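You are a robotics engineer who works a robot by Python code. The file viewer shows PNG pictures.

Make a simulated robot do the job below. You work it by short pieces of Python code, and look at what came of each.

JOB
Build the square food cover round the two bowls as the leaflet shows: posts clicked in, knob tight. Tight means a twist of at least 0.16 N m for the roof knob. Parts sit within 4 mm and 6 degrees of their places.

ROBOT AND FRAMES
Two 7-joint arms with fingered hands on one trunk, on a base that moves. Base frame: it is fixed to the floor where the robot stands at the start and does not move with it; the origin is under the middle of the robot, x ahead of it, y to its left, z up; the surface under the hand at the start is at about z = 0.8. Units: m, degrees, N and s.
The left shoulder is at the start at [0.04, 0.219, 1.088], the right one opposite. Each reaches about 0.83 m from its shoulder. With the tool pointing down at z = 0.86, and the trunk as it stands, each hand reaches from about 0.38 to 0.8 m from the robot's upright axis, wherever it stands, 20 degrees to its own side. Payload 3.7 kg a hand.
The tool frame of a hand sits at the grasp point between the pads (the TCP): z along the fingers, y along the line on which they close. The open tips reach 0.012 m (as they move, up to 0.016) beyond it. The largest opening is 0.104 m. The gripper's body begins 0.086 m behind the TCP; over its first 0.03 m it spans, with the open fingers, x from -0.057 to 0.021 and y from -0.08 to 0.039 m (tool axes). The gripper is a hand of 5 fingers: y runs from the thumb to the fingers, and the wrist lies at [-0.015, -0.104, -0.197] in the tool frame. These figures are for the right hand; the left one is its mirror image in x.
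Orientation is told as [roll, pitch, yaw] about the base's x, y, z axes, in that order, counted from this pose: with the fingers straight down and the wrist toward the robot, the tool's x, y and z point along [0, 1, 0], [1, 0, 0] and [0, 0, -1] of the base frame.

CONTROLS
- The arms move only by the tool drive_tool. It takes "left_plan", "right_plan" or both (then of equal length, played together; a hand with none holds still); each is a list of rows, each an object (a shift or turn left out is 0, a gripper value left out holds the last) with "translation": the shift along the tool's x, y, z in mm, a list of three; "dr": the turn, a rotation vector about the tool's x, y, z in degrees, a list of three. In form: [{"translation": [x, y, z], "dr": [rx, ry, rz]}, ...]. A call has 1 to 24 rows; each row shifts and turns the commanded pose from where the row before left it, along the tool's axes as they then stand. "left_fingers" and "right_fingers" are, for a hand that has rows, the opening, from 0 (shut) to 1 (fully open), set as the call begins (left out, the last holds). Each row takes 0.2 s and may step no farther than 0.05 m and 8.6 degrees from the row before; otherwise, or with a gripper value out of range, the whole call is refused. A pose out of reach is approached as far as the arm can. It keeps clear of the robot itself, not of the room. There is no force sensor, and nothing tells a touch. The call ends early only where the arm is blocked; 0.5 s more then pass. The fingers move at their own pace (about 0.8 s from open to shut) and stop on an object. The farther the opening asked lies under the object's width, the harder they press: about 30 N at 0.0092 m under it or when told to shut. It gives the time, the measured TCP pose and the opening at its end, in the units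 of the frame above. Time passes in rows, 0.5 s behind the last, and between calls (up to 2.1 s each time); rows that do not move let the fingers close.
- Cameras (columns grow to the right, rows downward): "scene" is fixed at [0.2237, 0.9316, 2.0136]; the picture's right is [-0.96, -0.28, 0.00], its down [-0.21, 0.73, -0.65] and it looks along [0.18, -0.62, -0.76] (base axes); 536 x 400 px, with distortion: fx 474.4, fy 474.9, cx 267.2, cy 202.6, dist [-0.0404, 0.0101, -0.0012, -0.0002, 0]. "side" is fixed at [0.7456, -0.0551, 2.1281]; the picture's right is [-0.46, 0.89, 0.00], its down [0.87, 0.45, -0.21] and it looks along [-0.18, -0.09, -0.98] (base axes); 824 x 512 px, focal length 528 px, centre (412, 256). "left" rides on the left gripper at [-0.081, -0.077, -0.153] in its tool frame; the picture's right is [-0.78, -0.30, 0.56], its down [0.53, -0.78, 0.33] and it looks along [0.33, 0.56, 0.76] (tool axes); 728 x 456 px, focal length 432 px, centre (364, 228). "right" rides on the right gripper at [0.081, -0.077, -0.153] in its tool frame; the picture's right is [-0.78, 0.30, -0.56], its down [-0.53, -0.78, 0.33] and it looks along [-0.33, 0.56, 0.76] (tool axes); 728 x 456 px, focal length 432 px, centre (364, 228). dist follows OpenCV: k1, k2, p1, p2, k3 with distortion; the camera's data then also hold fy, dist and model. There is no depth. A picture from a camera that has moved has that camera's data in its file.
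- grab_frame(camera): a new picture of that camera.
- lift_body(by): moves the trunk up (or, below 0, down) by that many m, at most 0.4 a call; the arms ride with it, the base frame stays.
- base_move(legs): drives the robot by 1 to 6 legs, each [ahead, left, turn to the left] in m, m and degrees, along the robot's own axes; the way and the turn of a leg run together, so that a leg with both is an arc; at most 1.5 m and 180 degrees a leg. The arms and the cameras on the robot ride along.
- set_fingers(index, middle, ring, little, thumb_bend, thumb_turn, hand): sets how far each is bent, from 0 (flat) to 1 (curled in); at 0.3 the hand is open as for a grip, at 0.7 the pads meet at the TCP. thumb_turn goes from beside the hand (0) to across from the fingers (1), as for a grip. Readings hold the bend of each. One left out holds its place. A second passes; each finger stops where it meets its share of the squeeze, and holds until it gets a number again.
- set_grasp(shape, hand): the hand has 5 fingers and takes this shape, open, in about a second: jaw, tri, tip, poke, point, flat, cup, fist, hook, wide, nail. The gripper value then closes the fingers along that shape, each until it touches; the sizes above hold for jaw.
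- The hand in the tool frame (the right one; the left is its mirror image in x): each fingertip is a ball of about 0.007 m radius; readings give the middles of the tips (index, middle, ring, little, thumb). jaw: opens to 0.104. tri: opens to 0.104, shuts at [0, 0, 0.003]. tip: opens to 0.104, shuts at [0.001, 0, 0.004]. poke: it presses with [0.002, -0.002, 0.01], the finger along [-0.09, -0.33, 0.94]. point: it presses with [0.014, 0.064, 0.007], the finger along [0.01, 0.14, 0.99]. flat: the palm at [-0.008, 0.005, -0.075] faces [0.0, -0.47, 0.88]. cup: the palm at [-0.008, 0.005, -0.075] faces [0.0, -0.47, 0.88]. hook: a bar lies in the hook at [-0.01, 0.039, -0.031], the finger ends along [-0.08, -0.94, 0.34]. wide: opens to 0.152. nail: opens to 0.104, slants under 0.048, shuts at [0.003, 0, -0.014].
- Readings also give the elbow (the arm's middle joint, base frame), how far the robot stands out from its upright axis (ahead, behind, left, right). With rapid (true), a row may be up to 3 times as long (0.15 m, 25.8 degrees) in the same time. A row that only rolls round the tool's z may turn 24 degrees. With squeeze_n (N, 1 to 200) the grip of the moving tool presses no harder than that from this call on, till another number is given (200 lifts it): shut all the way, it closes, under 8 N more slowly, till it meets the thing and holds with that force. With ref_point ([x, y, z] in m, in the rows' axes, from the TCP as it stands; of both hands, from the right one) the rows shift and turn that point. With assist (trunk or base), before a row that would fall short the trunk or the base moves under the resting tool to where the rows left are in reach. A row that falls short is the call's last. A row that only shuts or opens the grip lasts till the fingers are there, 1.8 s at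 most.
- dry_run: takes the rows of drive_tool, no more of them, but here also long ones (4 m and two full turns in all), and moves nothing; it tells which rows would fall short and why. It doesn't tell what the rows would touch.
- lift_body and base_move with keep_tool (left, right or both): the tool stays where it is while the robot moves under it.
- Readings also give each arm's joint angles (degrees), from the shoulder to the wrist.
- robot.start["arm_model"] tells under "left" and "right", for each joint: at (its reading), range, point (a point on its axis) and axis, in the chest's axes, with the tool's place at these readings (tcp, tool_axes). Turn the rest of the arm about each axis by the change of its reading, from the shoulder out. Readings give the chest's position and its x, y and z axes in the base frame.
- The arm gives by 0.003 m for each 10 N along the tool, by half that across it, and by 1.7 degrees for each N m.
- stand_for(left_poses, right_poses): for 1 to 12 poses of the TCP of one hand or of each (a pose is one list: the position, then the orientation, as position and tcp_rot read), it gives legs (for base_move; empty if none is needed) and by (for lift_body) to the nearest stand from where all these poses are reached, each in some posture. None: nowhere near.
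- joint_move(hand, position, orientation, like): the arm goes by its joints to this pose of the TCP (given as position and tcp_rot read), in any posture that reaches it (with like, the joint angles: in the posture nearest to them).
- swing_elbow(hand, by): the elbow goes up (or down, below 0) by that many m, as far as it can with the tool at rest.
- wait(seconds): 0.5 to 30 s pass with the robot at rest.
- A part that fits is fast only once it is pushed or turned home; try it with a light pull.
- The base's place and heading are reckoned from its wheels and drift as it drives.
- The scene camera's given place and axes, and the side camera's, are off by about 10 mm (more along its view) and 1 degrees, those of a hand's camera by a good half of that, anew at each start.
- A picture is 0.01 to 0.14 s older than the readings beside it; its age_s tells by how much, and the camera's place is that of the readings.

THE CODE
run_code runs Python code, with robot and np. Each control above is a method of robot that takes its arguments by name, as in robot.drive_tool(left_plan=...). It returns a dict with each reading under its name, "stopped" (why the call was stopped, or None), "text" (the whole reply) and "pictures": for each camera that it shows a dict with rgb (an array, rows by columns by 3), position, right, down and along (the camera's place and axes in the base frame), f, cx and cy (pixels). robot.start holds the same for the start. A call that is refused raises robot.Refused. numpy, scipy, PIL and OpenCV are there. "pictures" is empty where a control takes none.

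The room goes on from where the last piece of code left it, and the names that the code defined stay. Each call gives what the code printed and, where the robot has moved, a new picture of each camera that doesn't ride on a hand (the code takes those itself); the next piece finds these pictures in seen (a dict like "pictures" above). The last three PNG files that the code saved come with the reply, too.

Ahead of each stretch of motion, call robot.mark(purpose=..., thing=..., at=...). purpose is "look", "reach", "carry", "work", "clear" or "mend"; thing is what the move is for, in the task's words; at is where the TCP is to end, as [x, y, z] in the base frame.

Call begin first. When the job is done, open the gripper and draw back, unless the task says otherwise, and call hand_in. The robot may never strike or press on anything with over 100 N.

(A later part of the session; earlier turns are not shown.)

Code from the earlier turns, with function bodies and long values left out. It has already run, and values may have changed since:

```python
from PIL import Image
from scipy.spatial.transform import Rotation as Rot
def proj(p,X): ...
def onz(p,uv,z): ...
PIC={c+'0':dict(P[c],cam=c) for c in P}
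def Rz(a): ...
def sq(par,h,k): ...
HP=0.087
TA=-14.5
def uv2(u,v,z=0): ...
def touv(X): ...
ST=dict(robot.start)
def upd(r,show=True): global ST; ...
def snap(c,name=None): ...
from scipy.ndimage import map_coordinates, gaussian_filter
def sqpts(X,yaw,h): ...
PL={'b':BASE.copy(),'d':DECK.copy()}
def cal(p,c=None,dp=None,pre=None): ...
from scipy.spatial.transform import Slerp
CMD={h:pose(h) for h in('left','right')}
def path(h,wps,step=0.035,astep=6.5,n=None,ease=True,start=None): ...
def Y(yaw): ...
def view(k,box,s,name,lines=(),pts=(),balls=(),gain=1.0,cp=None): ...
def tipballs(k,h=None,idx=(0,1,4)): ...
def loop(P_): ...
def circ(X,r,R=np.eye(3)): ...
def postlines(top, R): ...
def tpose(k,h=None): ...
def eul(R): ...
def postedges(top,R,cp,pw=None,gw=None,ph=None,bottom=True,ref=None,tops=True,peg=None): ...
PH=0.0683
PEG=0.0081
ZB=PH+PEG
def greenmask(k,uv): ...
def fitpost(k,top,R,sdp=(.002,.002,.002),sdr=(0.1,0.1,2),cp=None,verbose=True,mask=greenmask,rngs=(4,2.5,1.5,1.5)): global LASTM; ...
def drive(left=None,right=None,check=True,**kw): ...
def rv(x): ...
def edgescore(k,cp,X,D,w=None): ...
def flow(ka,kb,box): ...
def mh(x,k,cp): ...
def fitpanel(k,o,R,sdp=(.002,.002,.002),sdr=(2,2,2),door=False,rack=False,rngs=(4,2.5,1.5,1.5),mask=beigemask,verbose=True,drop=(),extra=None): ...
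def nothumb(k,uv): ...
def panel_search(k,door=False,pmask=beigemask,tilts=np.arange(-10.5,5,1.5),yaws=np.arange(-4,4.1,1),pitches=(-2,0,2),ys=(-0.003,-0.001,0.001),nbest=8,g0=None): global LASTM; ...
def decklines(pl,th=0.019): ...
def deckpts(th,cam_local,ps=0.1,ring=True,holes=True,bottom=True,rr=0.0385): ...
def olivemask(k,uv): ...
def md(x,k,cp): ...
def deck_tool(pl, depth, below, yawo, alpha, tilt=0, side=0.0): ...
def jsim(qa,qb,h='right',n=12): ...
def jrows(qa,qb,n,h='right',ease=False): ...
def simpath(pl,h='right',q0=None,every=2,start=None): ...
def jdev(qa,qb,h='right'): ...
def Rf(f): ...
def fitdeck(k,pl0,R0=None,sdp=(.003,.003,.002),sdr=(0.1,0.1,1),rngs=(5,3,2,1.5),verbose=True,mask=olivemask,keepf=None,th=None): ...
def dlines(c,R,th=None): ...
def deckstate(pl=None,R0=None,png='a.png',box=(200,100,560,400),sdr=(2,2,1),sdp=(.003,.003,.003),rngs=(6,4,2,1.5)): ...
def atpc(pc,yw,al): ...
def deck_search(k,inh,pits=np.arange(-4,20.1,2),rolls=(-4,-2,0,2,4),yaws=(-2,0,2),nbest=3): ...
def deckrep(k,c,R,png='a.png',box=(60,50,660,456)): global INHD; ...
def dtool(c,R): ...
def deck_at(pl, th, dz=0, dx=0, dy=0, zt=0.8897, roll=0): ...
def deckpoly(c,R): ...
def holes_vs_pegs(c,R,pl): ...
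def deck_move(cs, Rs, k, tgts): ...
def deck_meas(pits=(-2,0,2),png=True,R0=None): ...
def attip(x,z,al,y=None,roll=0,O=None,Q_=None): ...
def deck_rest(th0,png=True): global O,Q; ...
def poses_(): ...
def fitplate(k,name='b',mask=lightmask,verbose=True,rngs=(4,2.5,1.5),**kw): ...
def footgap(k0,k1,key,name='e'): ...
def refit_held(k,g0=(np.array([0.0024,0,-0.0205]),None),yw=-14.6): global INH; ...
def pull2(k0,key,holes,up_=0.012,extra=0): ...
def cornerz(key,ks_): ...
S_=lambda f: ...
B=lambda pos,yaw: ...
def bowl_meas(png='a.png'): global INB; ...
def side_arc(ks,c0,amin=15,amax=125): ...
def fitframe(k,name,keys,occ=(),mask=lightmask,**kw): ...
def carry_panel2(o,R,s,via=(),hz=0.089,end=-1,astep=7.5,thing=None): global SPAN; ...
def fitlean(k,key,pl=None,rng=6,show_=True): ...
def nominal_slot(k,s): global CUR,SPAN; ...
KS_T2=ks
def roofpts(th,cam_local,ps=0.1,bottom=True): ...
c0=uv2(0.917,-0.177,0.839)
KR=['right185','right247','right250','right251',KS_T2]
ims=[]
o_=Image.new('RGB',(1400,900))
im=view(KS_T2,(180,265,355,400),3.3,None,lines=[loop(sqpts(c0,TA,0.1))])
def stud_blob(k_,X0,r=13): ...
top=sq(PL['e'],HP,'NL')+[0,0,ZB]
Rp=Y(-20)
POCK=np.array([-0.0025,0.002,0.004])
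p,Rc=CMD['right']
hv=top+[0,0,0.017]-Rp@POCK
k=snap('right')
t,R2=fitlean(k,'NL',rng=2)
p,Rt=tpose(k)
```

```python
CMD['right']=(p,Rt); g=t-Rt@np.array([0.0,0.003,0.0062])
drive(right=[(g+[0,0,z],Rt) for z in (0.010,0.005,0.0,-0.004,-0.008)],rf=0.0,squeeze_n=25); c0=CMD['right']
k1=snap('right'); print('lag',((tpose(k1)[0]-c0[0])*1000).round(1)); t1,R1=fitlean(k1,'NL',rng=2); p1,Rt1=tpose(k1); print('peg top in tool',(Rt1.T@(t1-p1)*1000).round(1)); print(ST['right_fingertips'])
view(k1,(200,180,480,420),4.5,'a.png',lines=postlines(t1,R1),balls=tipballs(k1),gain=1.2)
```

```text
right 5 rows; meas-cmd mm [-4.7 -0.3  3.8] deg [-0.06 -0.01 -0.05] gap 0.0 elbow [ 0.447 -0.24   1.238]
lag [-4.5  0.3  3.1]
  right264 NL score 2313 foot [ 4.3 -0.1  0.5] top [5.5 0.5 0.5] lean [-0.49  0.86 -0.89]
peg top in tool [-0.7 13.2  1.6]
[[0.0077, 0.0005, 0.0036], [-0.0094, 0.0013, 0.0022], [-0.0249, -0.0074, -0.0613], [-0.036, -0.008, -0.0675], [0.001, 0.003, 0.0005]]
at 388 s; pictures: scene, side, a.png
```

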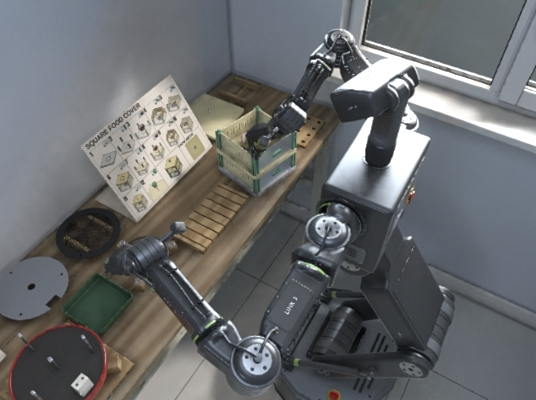

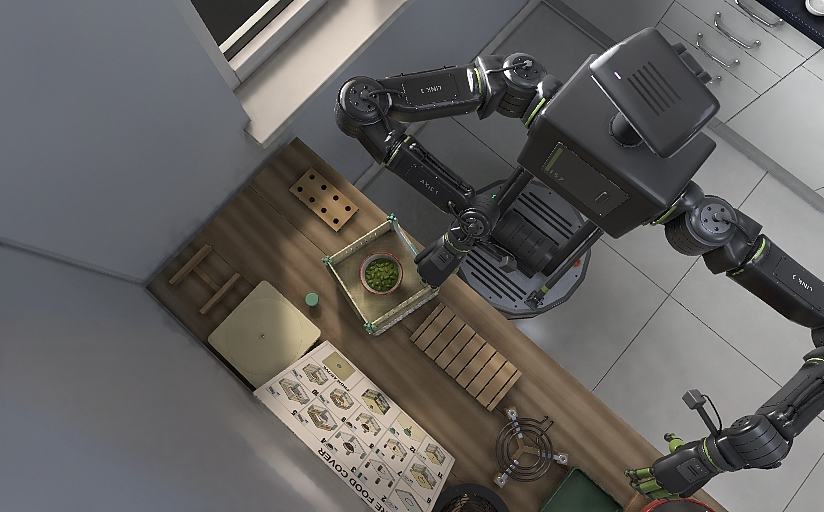

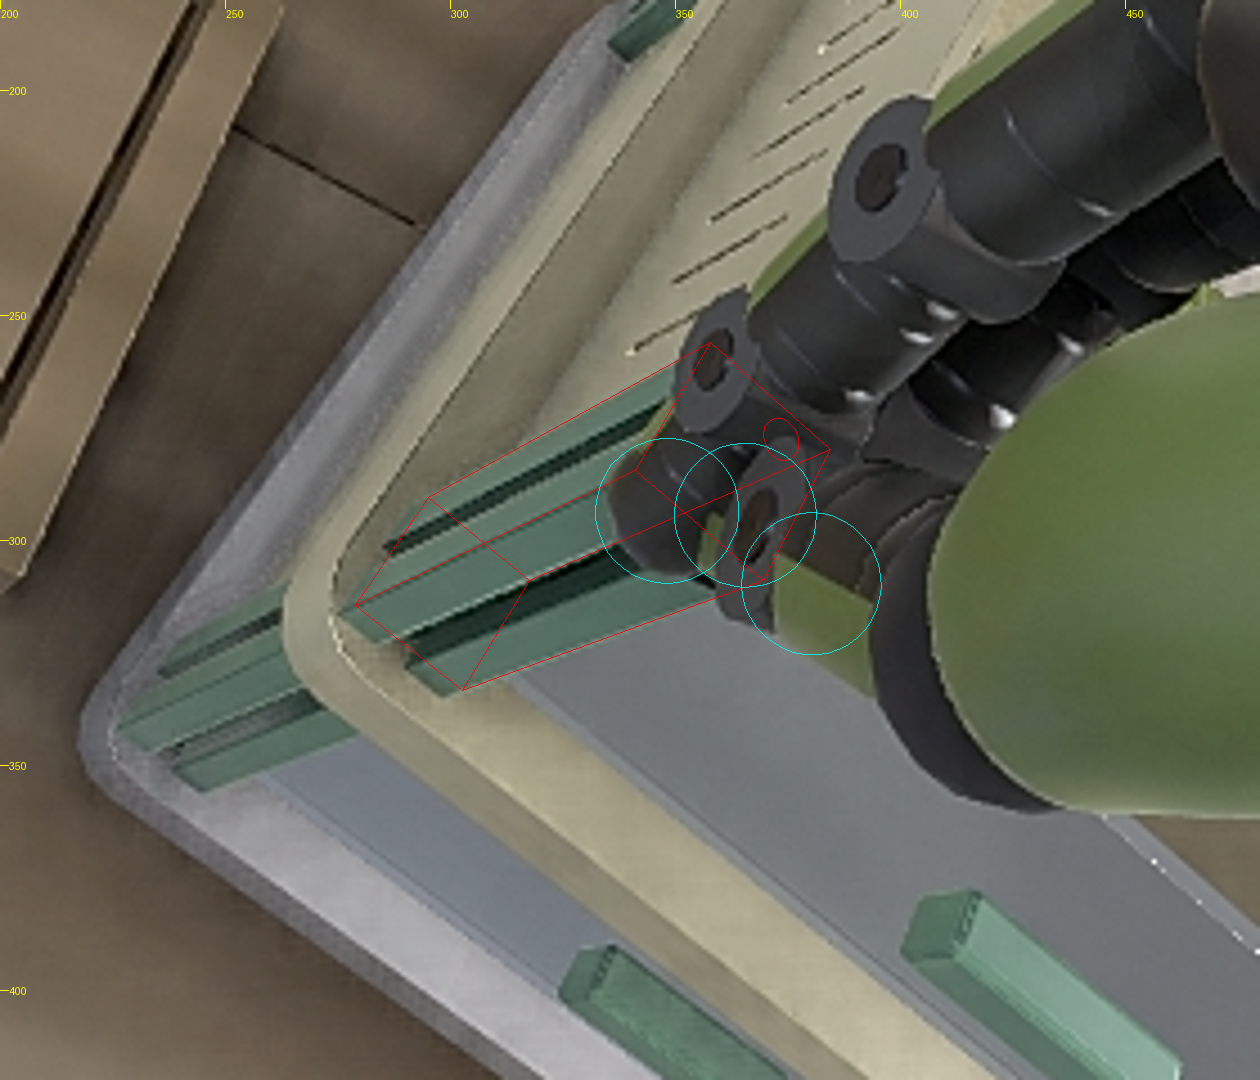

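```python
p0_,Rt=CMD['right']; robot.mark(purpose='mend',thing='post',at=list(p0_+[0,0,0.028]-Rt[:,1]*0.010))
drive(right=[(p0_+[0,0,z]-Rt[:,1]*y,Rt) for y,z in ((0.004,0.003),(0.008,0.007),(0.010,0.015),(0.010,0.028))])
k2=snap('right'); t2,R2=fitlean(k2,'NL',rng=6); p2,Rt2=tpose(k2); print('peg top in tool',(Rt2.T@(t2-p2)*1000).round(1)); print(ST['right_fingertips'])
view(k2,(200,120,520,420),4,'a.png',lines=postlines(t2,R2),gain=1.2)
ks=snap('side'); o_=Image.new('RGB',(1400,760)); box=(315,200,455,345)
o_.paste(view(KS_T2,box,5,None),(0,0)); o_.paste(view(ks,box,5,None),(700,0)); o_.save('b.png')
```

```text
right 4 rows; meas-cmd mm [-2.  -1.8  1.3] deg [ 0.03 -0.05 -0.05] gap 0.0 elbow [ 0.446 -0.241  1.254]
  right265 NL score 2909 foot [ 1.4  0.3 -0.9] top [ 3.9 -1.4 -0.9] lean [ 1.27  1.94 -0.43]
peg top in tool [-1.9 18.6 29.8]
[[0.0077, 0.0018, 0.0036], [-0.0097, 0.0024, 0.0028], [-0.0253, -0.0057, -0.0592], [-0.0364, -0.0069, -0.0657], [0.001, 0.003, 0.0005]]
at 389 s; pictures: scene, side, a.png, b.png
```

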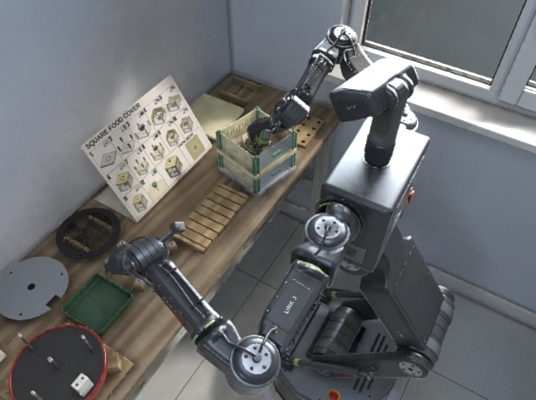

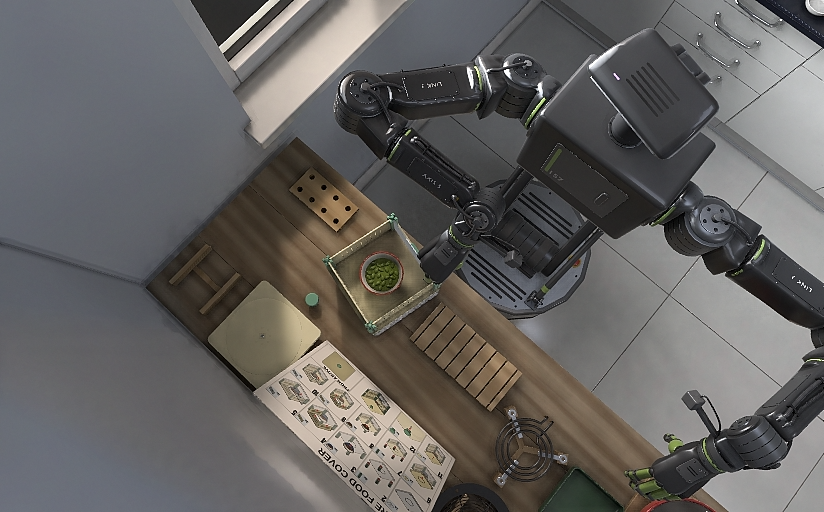

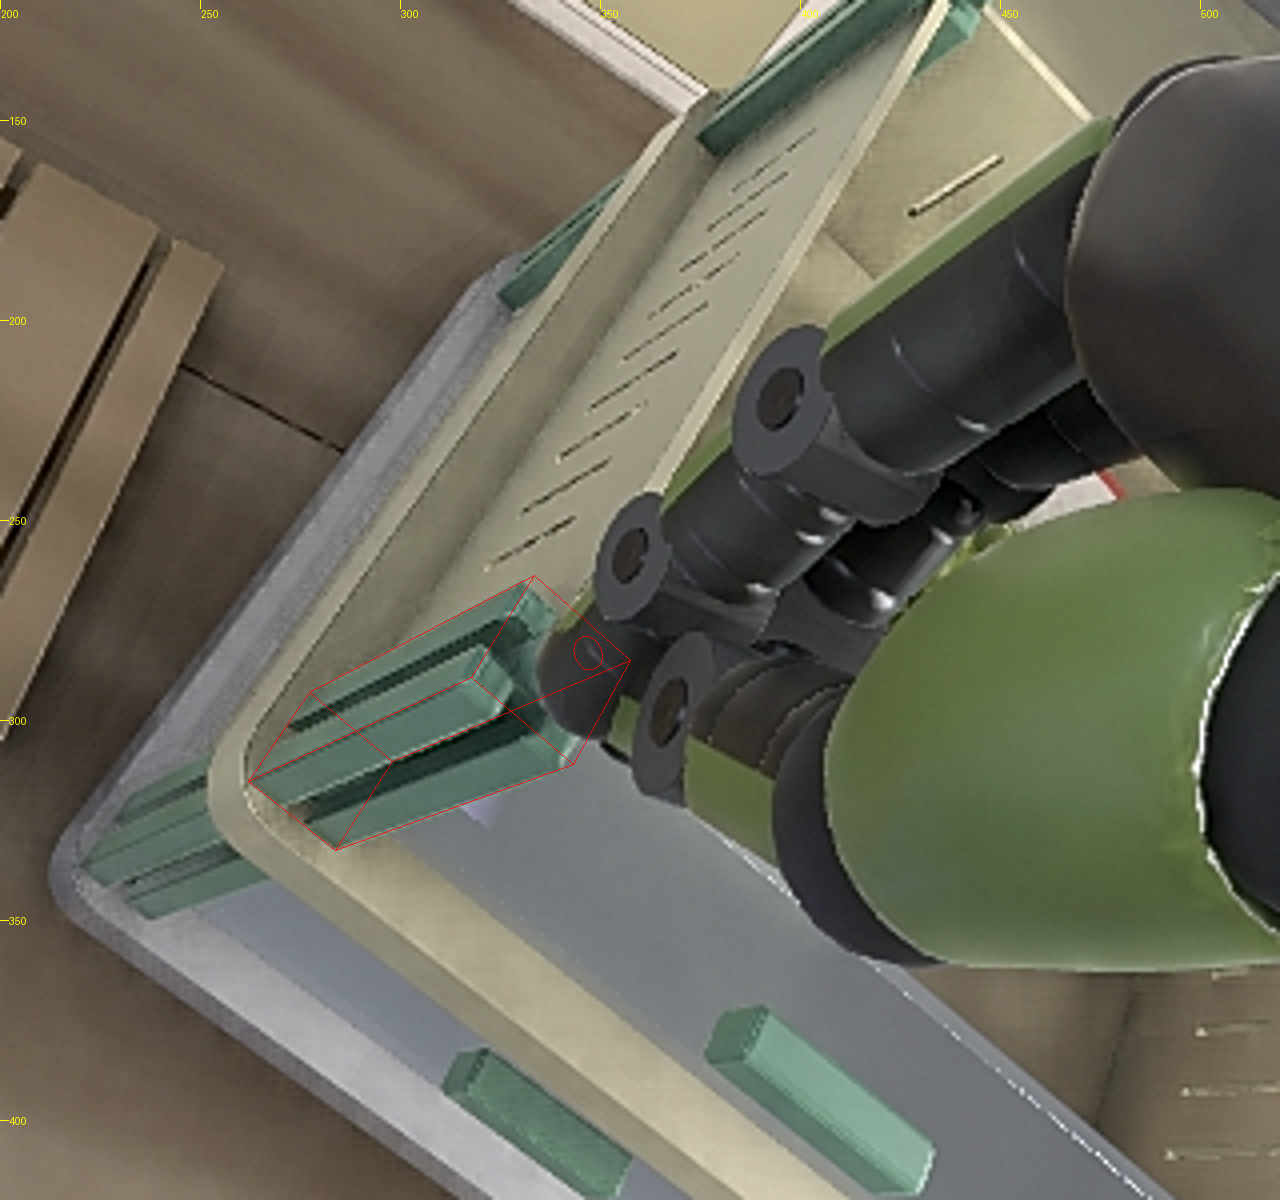

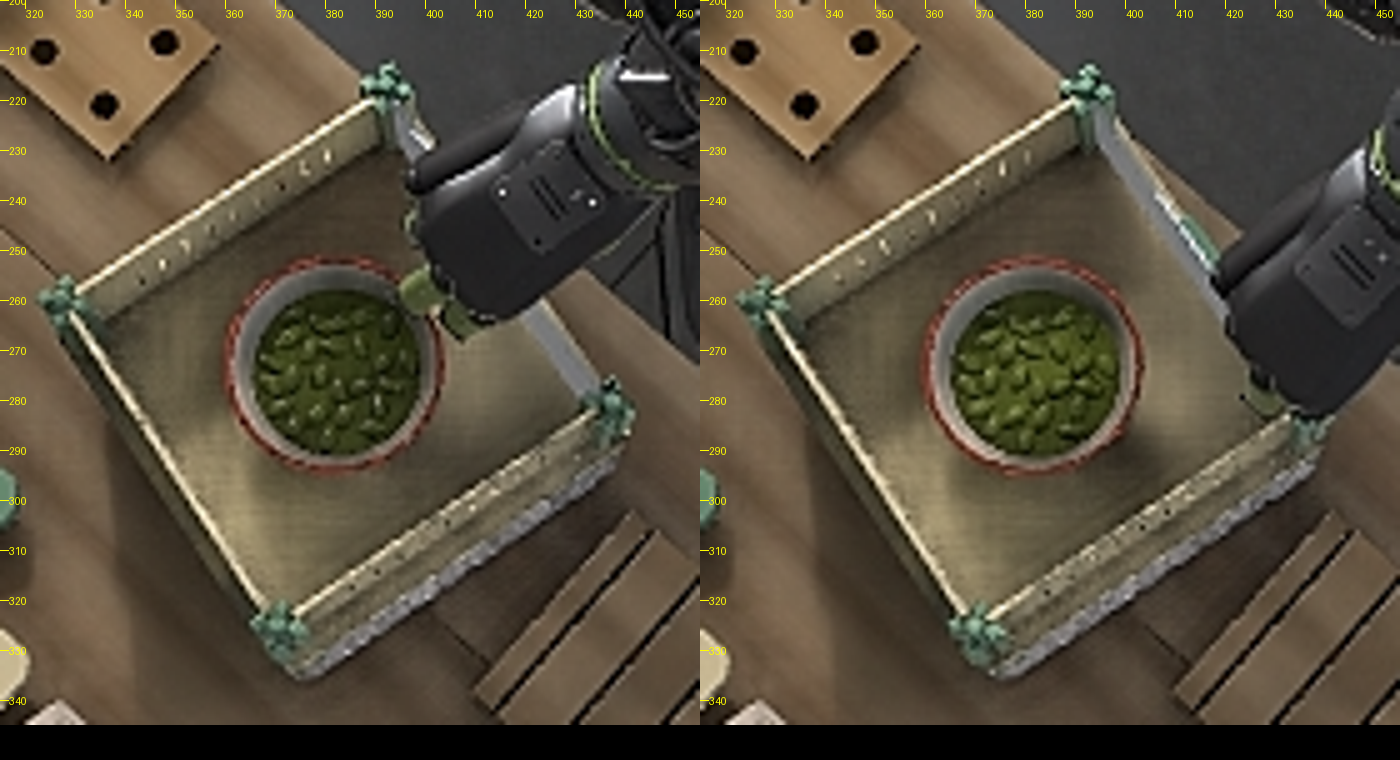

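```python
for nm,box in (('NR',(384,210,399,225)),('FR',(321,254,335,268)),('FL',(363,319,377,333)),('bowl',(358,262,396,298)),('base edge L',(385,305,420,330)),('rack',(415,305,450,340)),('knob',(300,288,325,312))):
    print(nm,flow(KS_T2,ks,box))
for kk in ('right263',k2):
    c,R,sc=fitdeck(kk,PL['e'],sdp=(.003,.003,.002),sdr=(.5,.5,1),rngs=(5,3,2,1.5),verbose=False,keepf=lambda A,tag,U:(tag=='bot')|(tag=='topin'))
    pl_=np.r_[c,eul(R)[2]]; print(kk,'deck',(c-PL['e'][:3]).round(4),eul(R),round(sc))
    for key in ('NL','FL'):
        try: fitlean(kk,key,pl=pl_,rng=4)
        except Exception as e: print(key,e)
o_=Image.new('RGB',(1400,700))
for i,kk in enumerate(('right263',k2)):
    u=proj(cal(PIC[kk]),sq(PL['e'],HP,'NL')+[0,0,0.02]); o_.paste(view(kk,(u[0]-50,u[1]-50,u[0]+50,u[1]+50),7,None,gain=1.4),(700*i,0))
o_.save('a.png')
```

```text
NR (array([0.01, 0.33]), 0.947)
FR (array([-0.18,  0.11]), 0.969)
FL (array([-0.66,  0.49]), 0.942)
bowl (array([-0.28,  0.36]), 0.933)
base edge L (array([0.01, 0.16]), 0.972)
rack (array([-0.05,  0.03]), 0.995)
knob (array([ 0.09, -0.09]), 0.996)
right263 deck [ 0.0011  0.0008 -0.0009] [  0.36  -0.55 -28.77] 85
  right263 NL score 2807 foot [-0.5  0.4  1.1] top [-0.8  0.3  1.1] lean [ 0.07 -0.17 -0.94]
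  right263 FL score 2757 foot [-0.3 -0.8  1.2] top [-0.9 -0.   1.2] lean [-0.6  -0.43  0.36]
right265 deck [0.0009 0.     0.0005] [  0.39  -0.74 -28.95] 97
  right265 NL score 2903 foot [ 0.4 -0.2 -1.2] top [ 3.  -1.9 -1.2] lean [ 1.25  1.92 -0.37]
  right265 FL score 2368 foot [ 1.9 -1.2 -1.2] top [ 2.4 -0.7 -1.2] lean [-0.39  0.35 -0.13]
at 389 s; pictures: a.png
```

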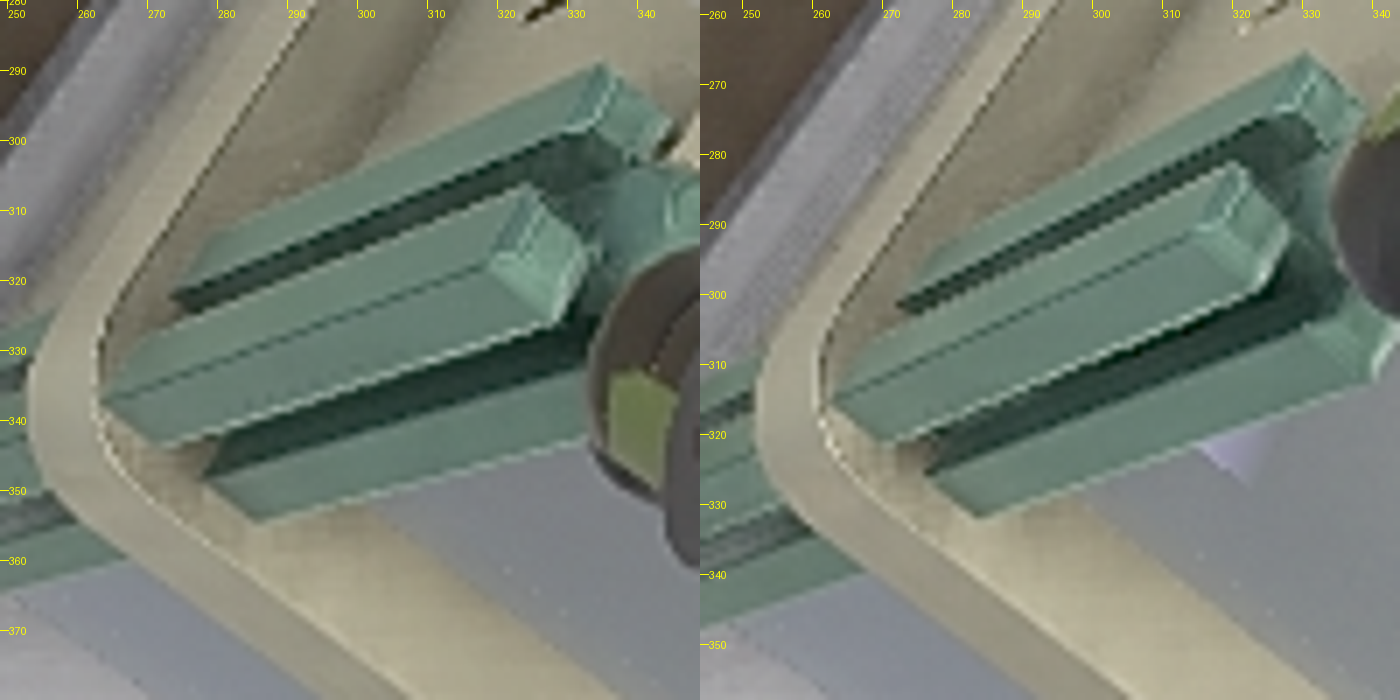

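```python
Rp=Y(PL['e'][3]+45); TIPP=np.array([0.001,0,0.004])
ribtop=t2-[0,0,PEG]; ribtop[2]=PL['e'][2]+PH
gp=ribtop+[0,0,0.0075]-Rp@TIPP
robot.mark(purpose='mend',thing='post',at=list(gp))
upd(robot.set_grasp(shape='tip',hand='right')); print(ST['right_fingertips'],ST['right_bend'])
drive(right=path('right',[(gp+[0,0,0.016],Rp)],astep=11,n=6),rf=0.17)
k3=snap('right'); t3,R3=fitlean(k3,'NL',rng=4); p3,Rt3=tpose(k3); print('peg top in tool',(Rt3.T@(t3-p3)*1000).round(1)); print(ST['right_fingertips'])
view(k3,(200,180,480,420),4.5,'a.png',lines=postlines(t3,R3),balls=tipballs(k3,idx=(0,4)),gain=1.2)
```

```text
[[0.0008, 0.0569, 0.0029], [-0.0094, -0.005, -0.0459], [-0.0248, -0.0062, -0.0579], [-0.0361, -0.0072, -0.063], [0.0002, -0.0533, 0.003]] [0.31, 0.92, 0.96, 0.97, 0.33, 0.98]
right 6 rows; meas-cmd mm [-1.6 -0.7  0.3] deg [-0.    0.   -0.03] gap 0.0185 elbow [ 0.402 -0.301  1.23 ]
  right267 NL score 2051 foot [ 1.9  0.9 -3.7] top [ 5.   0.7 -3.8] lean [ 0.08  2.32 -1.05]
peg top in tool [ 2.1  4.5 23.9]
[[0.001, 0.0086, 0.0028], [-0.0098, -0.004, -0.0479], [-0.0252, -0.0072, -0.0563], [-0.0358, -0.0075, -0.0632], [0.0003, -0.0133, 0.0009]]
at 392 s; pictures: scene, side, a.png
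```

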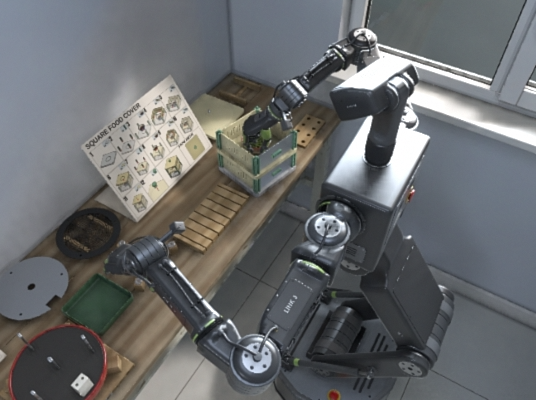

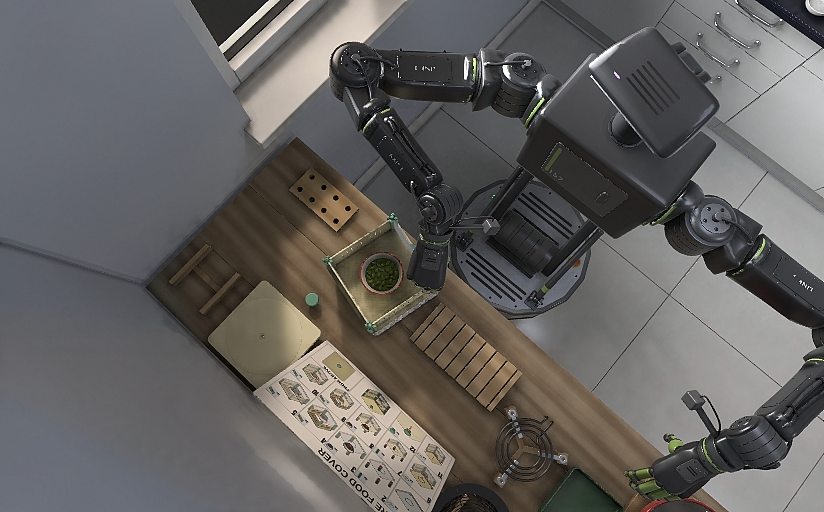

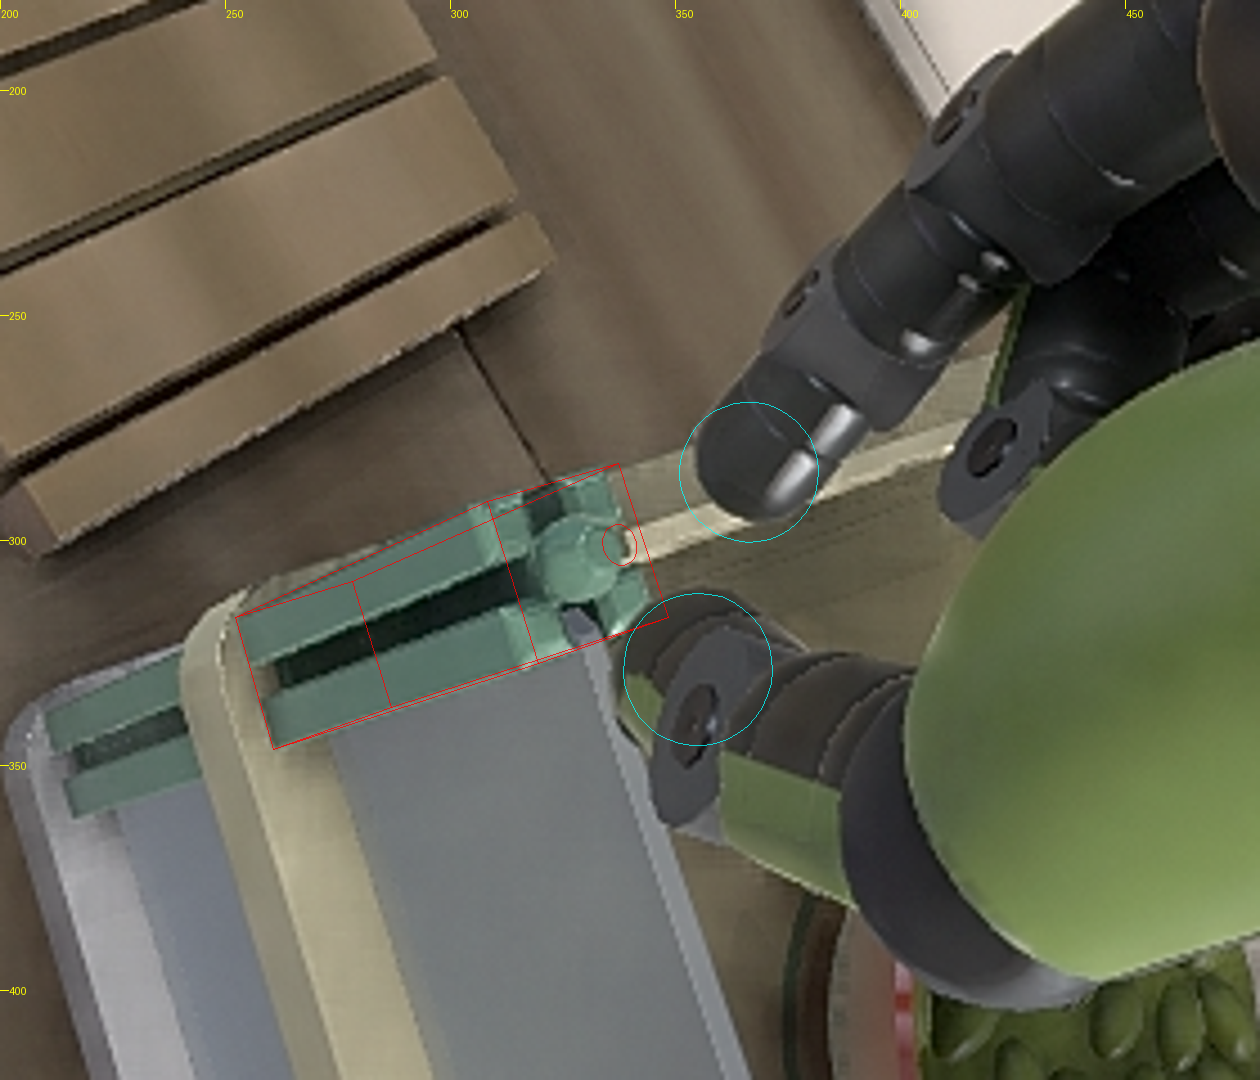

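```python
def lean_rel(kk,key,rng=4,png=None,pl0=None):
    pl0=PL['e'] if pl0 is None else pl0
    c,R,sc=fitdeck(kk,pl0,sdp=(.003,.003,.0012),sdr=(.15,.15,.5),rngs=(5,3,2,1.5),verbose=False,keepf=lambda A,tag,U:(tag=='bot')|(tag=='topin'))
    pl_=np.r_[c,eul(R)[2]]; cp=cal(PIC[kk]); b=sq(pl_,HP,key); C=[]
    for a in np.arange(-rng,rng+.1,0.5):
        for c_ in np.arange(-rng,rng+.1,0.5):
            R_=Rz(pl_[3])@rv([a,c_,0]); X,D=postedges(b+R_@[0,0,ZB],R_,cp); C.append((edgescore(kk,cp,X,D,greenmask(kk,proj(cp,X))),R_))
    C.sort(key=lambda c:-c[0]); out=[]
    for s_,R_ in C[:6]:
        t,R2,cv=fitpost(kk,b+R_@[0,0,ZB],R_,sdp=(.001,.001,.0004),sdr=(1,1,2),rngs=(2,1.5,1.5),verbose=False); X,D=postedges(t,R2,cp); out.append((edgescore(kk,cp,X,D,greenmask(kk,proj(cp,X))),t,R2))
    s_,t,R2=max(out,key=lambda o:o[0]); Q_=Rz(-pl_[3])
    print(' ',kk,key,'deck d',((c-pl0[:3])*1000).round(1),round(pl_[3],2),'score',round(s_),'foot',(Q_@(t+R2@[0,0,-ZB]-b)*1000).round(1),'top',(Q_@(t-[0,0,ZB]-b)*1000).round(1),'lean',eul(Q_@R2))
    if png:
        u=proj(cp,b+[0,0,0.045]); view(kk,(u[0]-75,u[1]-55,u[0]+75,u[1]+55),9,png,lines=postlines(t,R2)+[(circ(b+[0,0,ZB],0.0022,np.eye(3)),(0,0,255,255))],gain=1.3)
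    return t,R2,pl_
t3,R3,pl3=lean_rel(k3,'NL',png='a.png'); lean_rel(k2,'NL'); lean_rel('right263','NL');
print('peg top in tool',(Rt3.T@(t3-p3)*1000).round(1))
```

```text
right267 NL deck d [ 0.6 -0.3 -0.8] -28.86 score 2248 foot [ 0.4  0.8 -0.4] top [ 0.4  0.9 -0.4] lean [-0.06  0.03 -0.23]
  right265 NL deck d [ 0.7 -0.1 -0.2] -29.06 score 2930 foot [ 0.5 -0.3 -1.1] top [ 3.1 -2.  -1.2] lean [ 1.27  1.97 -0.23]
  right263 NL deck d [ 0.9  0.9 -0.6] -28.85 score 2813 foot [-0.5  0.4  1.2] top [-0.8  0.4  1.2] lean [ 0.03 -0.21 -0.93]
peg top in tool [ 5.   1.8 21.3]
at 392 s; pictures: a.png
```

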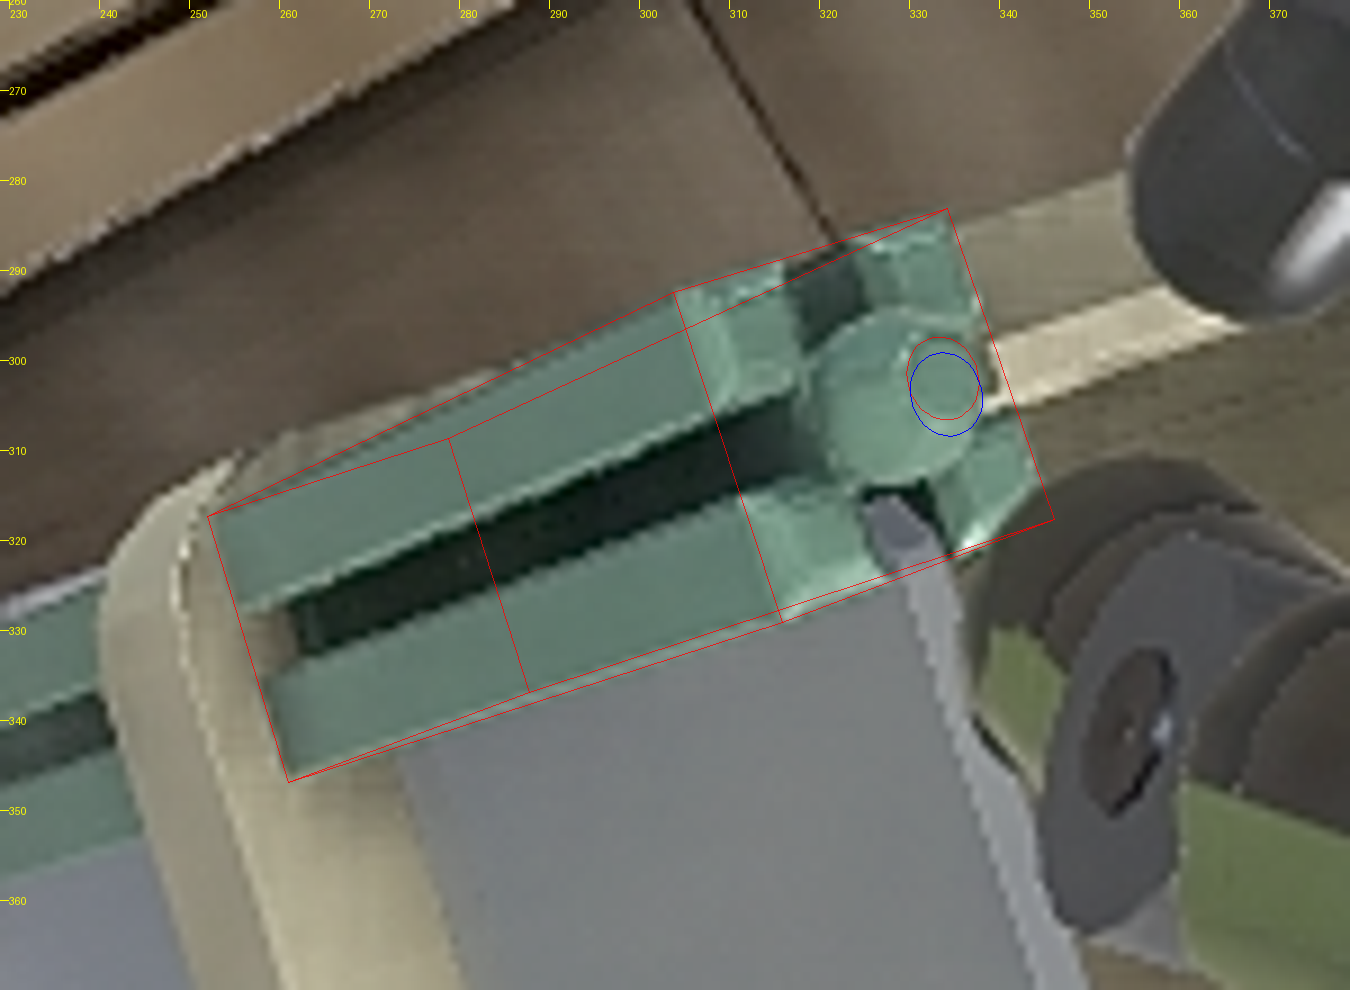

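```python
ks2=snap('side')
for nm,box in (('NR',(384,210,399,225)),('FR',(321,254,335,268)),('FL',(363,319,377,333)),('NL',(431,283,442,291)),('bowl',(358,262,396,298)),('base edge L',(385,305,420,330)),('base corner',(368,330,382,340)),('rack',(415,305,450,340))):
    print(nm,flow(KS_T2,ks2,box),flow(KS_T2,ks,box))
o_=Image.new('RGB',(1400,700)); box=(355,310,390,345)
o_.paste(view(KS_T2,box,20,None),(0,0)); o_.paste(view(ks2,box,20,None),(700,0)); o_.save('b.png')
lean_rel(k3,'FL',png='a.png'); lean_rel(k2,'FL'); lean_rel('right263','FL');
```

```text
NR (array([-0.08,  0.15]), 0.884) (array([0.01, 0.33]), 0.947)
FR (array([-0.15,  0.19]), 0.964) (array([-0.18,  0.11]), 0.969)
FL (array([-0.66,  0.35]), 0.929) (array([-0.66,  0.49]), 0.942)
Traceback (most recent call last):
  File "code293", line 3, in <module>
    print(nm,flow(KS_T2,ks2,box),flow(KS_T2,ks,box))
             ~~~~^^^^^^^^^^^^^^^
  File "code121", line 7, in flow
    cc,W=cv2.findTransformECC(A[y0:y1,x0:x1],B,W,cv2.MOTION_TRANSLATION,(3,100,1e-5),None,3); return (W[:,2]-[x0,y0]).round(2),round(cc,3)
         ~~~~~~~~~~~~~~~~~~~~^^^^^^^^^^^^^^^^^^^^^^^^^^^^^^^^^^^^^^^^^^^^^^^^^^^^^^^^^^^^^^^
cv2.error: OpenCV(4.12.0) /io/opencv/modules/video/src/ecc.cpp:589: error: (-7:Iterations do not converge) The algorithm stopped before its convergence. The correlation is going to be minimized. Images may be uncorrelated or non-overlapped in function 'findTransformECC'
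at 392 s; pictures: none, as the robot has not moved
```

```python
for nm,box in (('bowl',(358,262,396,298)),('base edge L',(385,305,420,330)),('base corner',(368,330,382,340)),('rack',(415,305,450,340))):
    try: print(nm,flow(KS_T2,ks2,box),flow(KS_T2,ks,box))
    except Exception: pass
o_=Image.new('RGB',(1400,700)); box=(355,310,390,345)
o_.paste(view(KS_T2,box,20,None),(0,0)); o_.paste(view(ks2,box,20,None),(700,0)); o_.save('b.png')
lean_rel(k3,'FL',png='a.png'); lean_rel(k2,'FL'); lean_rel('right263','FL');
```

```text
bowl (array([-0.24,  0.35]), 0.953) (array([-0.28,  0.36]), 0.933)
base edge L (array([ 0.07, -0.02]), 0.979) (array([0.01, 0.16]), 0.972)
base corner (array([-0.2 ,  0.43]), 0.909) (array([-0.2 ,  0.46]), 0.909)
rack (array([-0.06,  0.06]), 0.995) (array([-0.05,  0.03]), 0.995)
  right267 FL deck d [ 0.6 -0.3 -0.8] -28.86 score 188 foot [-5.2 -2.8  4.1] top [-0.7 -2.4  3.9] lean [-0.18  3.38  2.06]
  right265 FL deck d [ 0.7 -0.1 -0.2] -29.06 score 2300 foot [ 1.5 -0.4 -0.1] top [ 1.7 -0.1 -0.1] lean [-0.23  0.17  1.38]
  right263 FL deck d [ 0.9  0.9 -0.6] -28.85 score 2729 foot [ 0.6 -0.8  0.1] top [ 0.5 -0.2  0.1] lean [-0.51 -0.11  0.49]
at 392 s; pictures: b.png, a.png
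```

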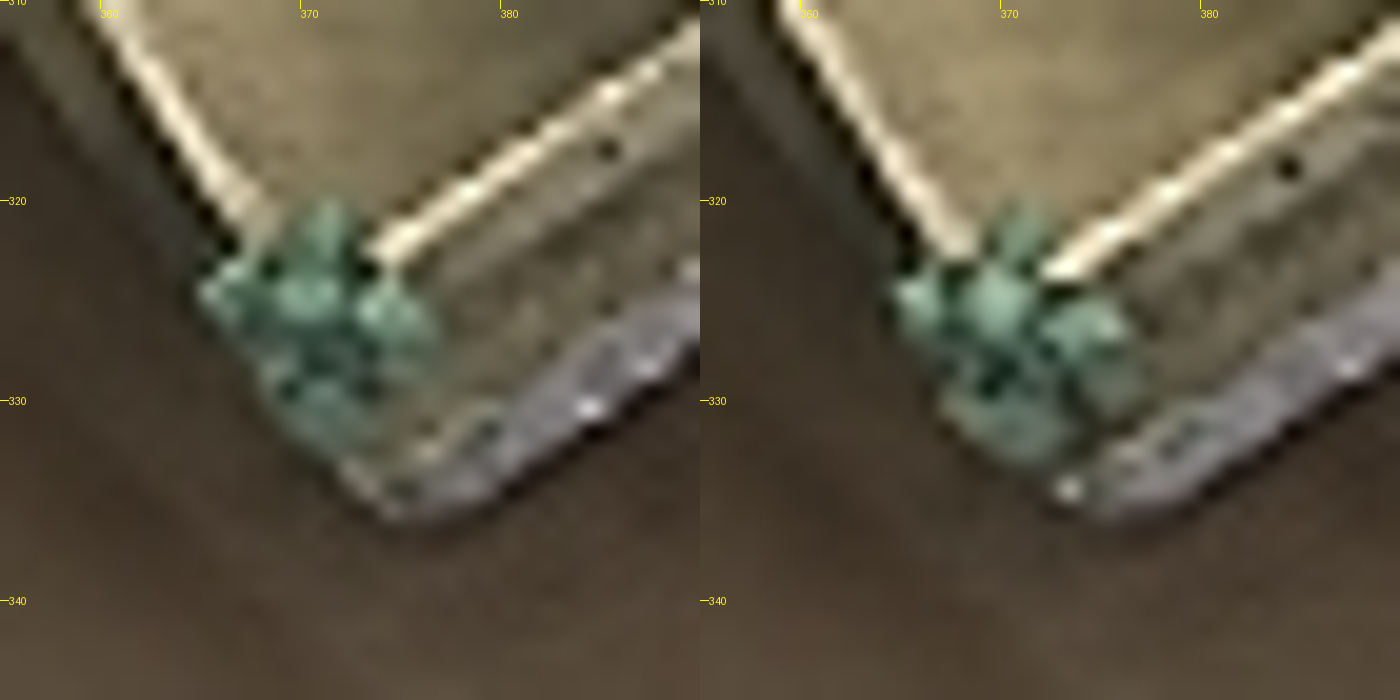

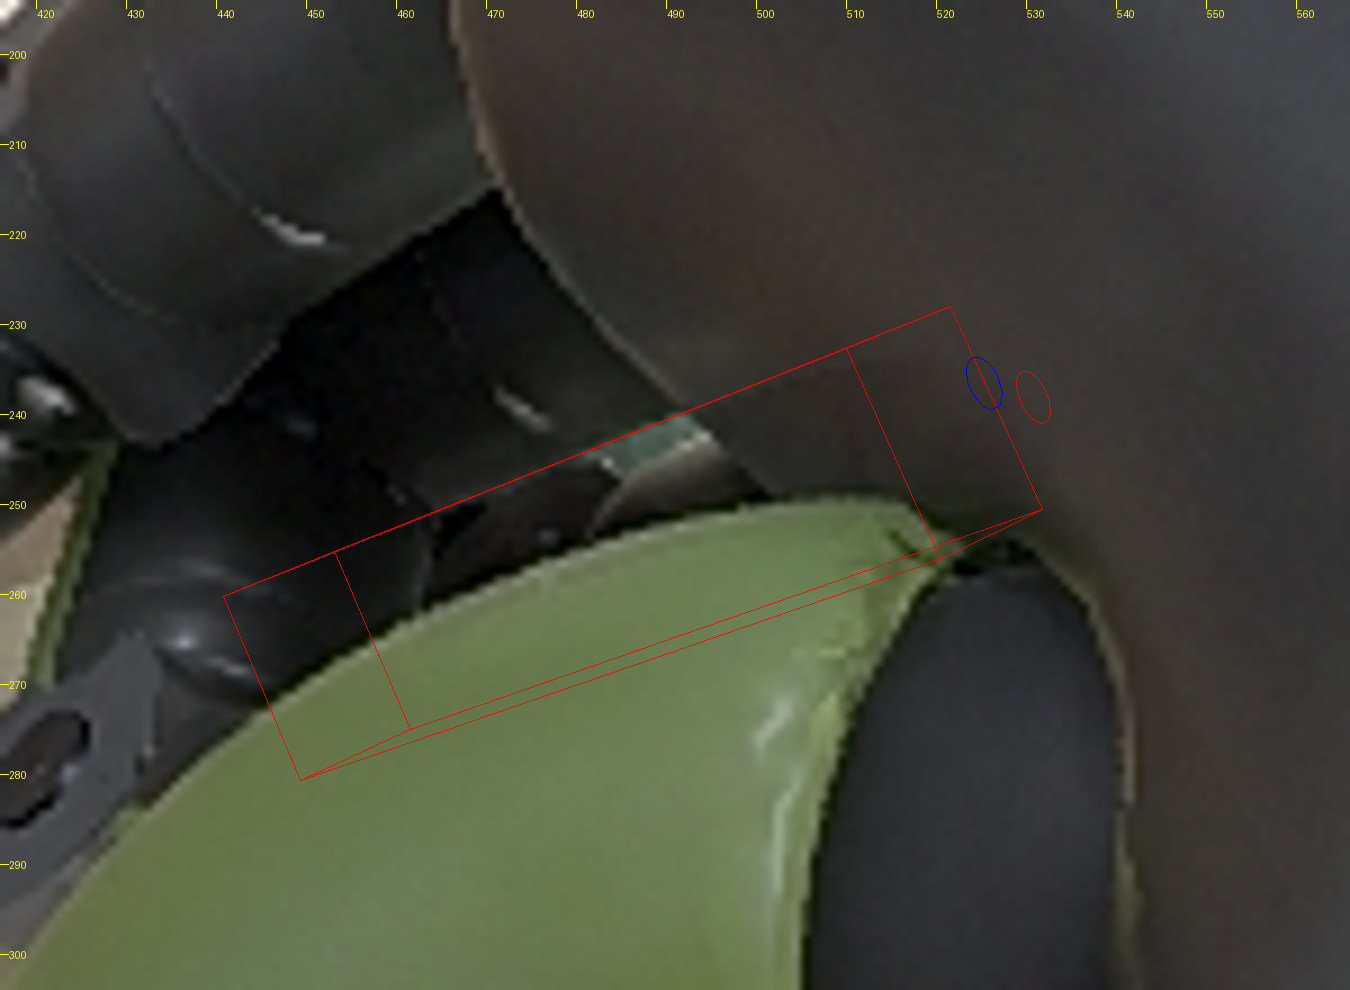

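```python
CMD['right']=(p3,Rt3); PT=np.array([0.0007,-0.0019,0.001]); g=t3-Rt3@PT
drive(right=[(g+[0,0,z],Rt3) for z in (0.013,0.009)]); c0=CMD['right']
k4=snap('right'); t4,R4,pl4=lean_rel(k4,'NL',rng=2); p4,Rt4=tpose(k4); print('peg top in tool',(Rt4.T@(t4-p4)*1000).round(1)); print(ST['right_fingertips'])
view(k4,(260,230,420,370),7,'a.png',lines=postlines(t4,R4)[:1],balls=tipballs(k4,idx=(0,4)),gain=1.3)
```

```text
right 2 rows; meas-cmd mm [-0.2 -1.9  0.4] deg [ 0.22  0.05 -0.2 ] gap 0.0165 elbow [ 0.406 -0.292  1.219]
  right269 NL deck d [ 1.  -0.6 -0.8] -28.76 score 2016 foot [ 1.1  1.4 -1.6] top [-2.2  1.3 -1.6] lean [ 0.17 -2.44 -3.31]
peg top in tool [ 3.3 -4.  12. ]
[[0.0, 0.014, 0.0036], [-0.0085, -0.004, -0.0473], [-0.0252, -0.0072, -0.0563], [-0.0365, -0.0074, -0.0626], [0.0002, -0.0175, 0.003]]
at 393 s; pictures: scene, side, a.png
```

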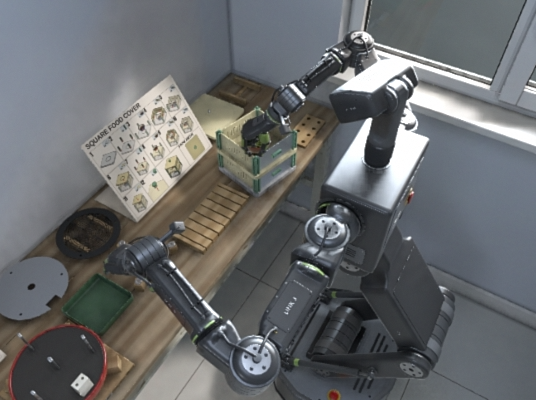

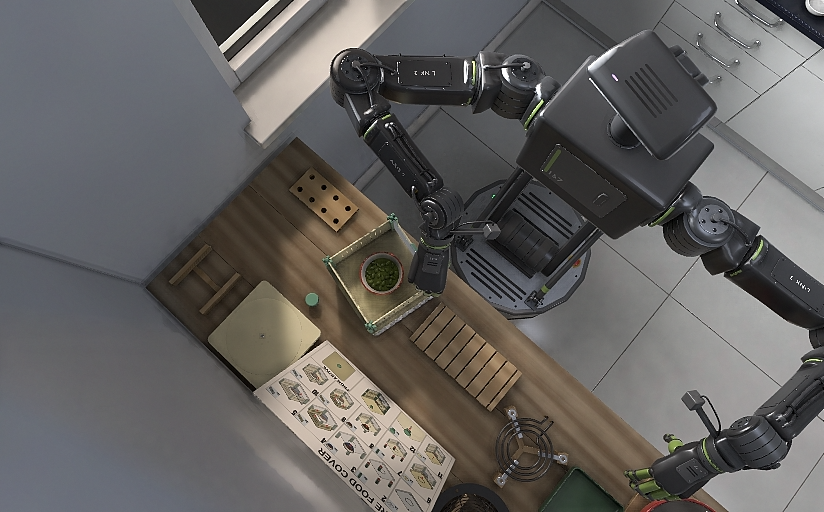

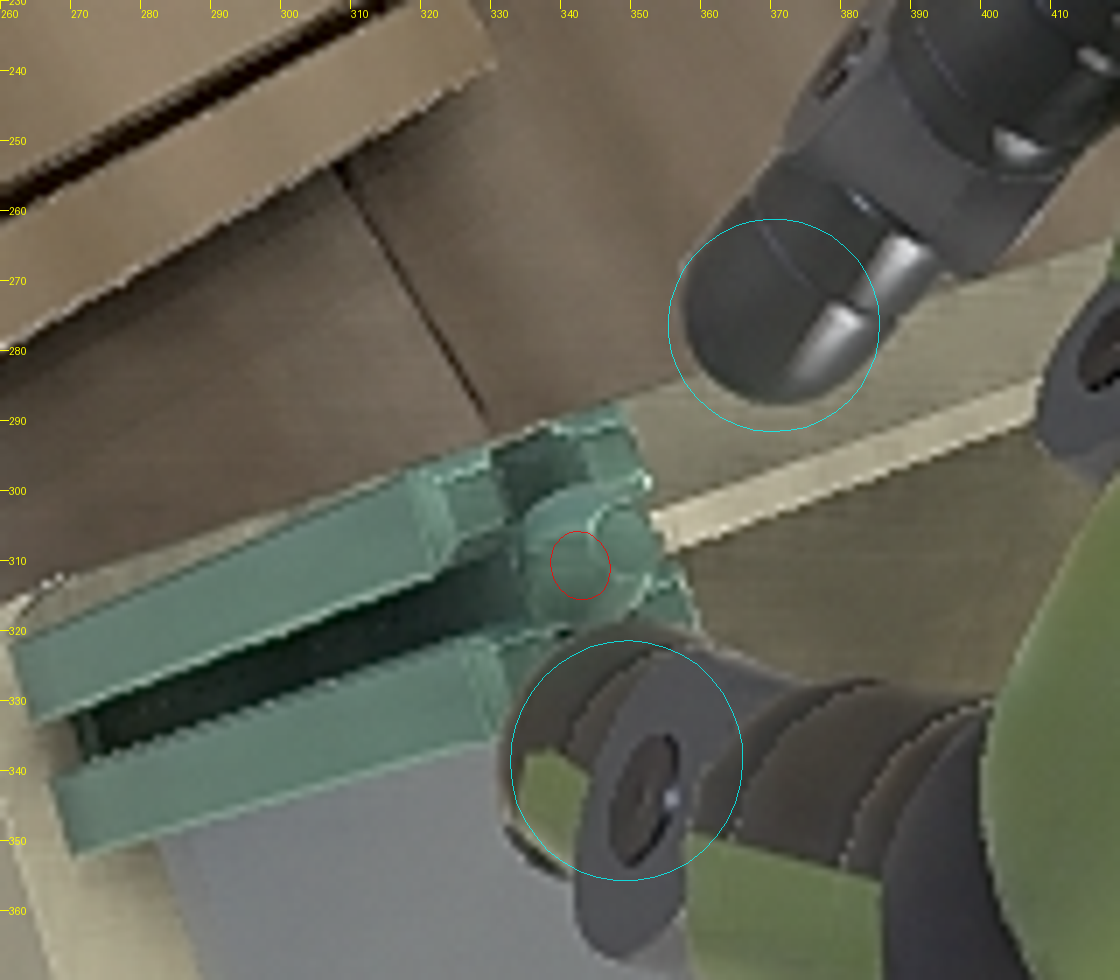

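```python
cp=cal(PIC[k4]); tp=onz(cp,np.array([348.6,307.5]),pl4[2]+ZB); tn=sq(pl4,HP,'NL')+[0,0,ZB]
print((Rt4.T@(tp-p4)*1000).round(1),(Rt4.T@(tn-p4)*1000).round(1))
tp3=onz(cal(PIC[k3]),np.array([333.7,302.0]),pl3[2]+ZB); print(tp3.round(4),tp.round(4),tn.round(4))
CMD['right']=(p4,Rt4); PT=np.array([0.0003,-0.0012,0.002]); g=tp-Rt4@PT
drive(right=[(g+[0,0,z],Rt4) for z in (0.006,0.004,0.002)],rf=0.08,squeeze_n=10); c0=CMD['right']
k5=snap('right'); p5,Rt5=tpose(k5); print('lag',((p5-c0[0])*1000).round(1)); print(ST['right_fingertips'])
view(k5,(260,230,420,370),7,'a.png',lines=postlines(tp,Rz(pl4[3])),balls=tipballs(k5,idx=(0,4)),gain=1.3)
```

```text
[ 2.  -2.  10.3] [ 0.8 -3.4 10.3]
[ 0.5559 -0.0856  0.9813] [ 0.5567 -0.0851  0.9814] [ 0.5557 -0.0866  0.9814]
right 3 rows; meas-cmd mm [-0.6 -1.1  0.2] deg [ 0.17 -0.   -0.22] gap 0.0074 elbow [ 0.405 -0.293  1.213]
lag [-0.8 -0.1  0.4]
[[0.0007, 0.0114, 0.0048], [-0.0085, -0.004, -0.0473], [-0.0252, -0.0072, -0.0563], [-0.0365, -0.0074, -0.0626], [0.0009, -0.0111, 0.0033]]
at 394 s; pictures: scene, side, a.png
```

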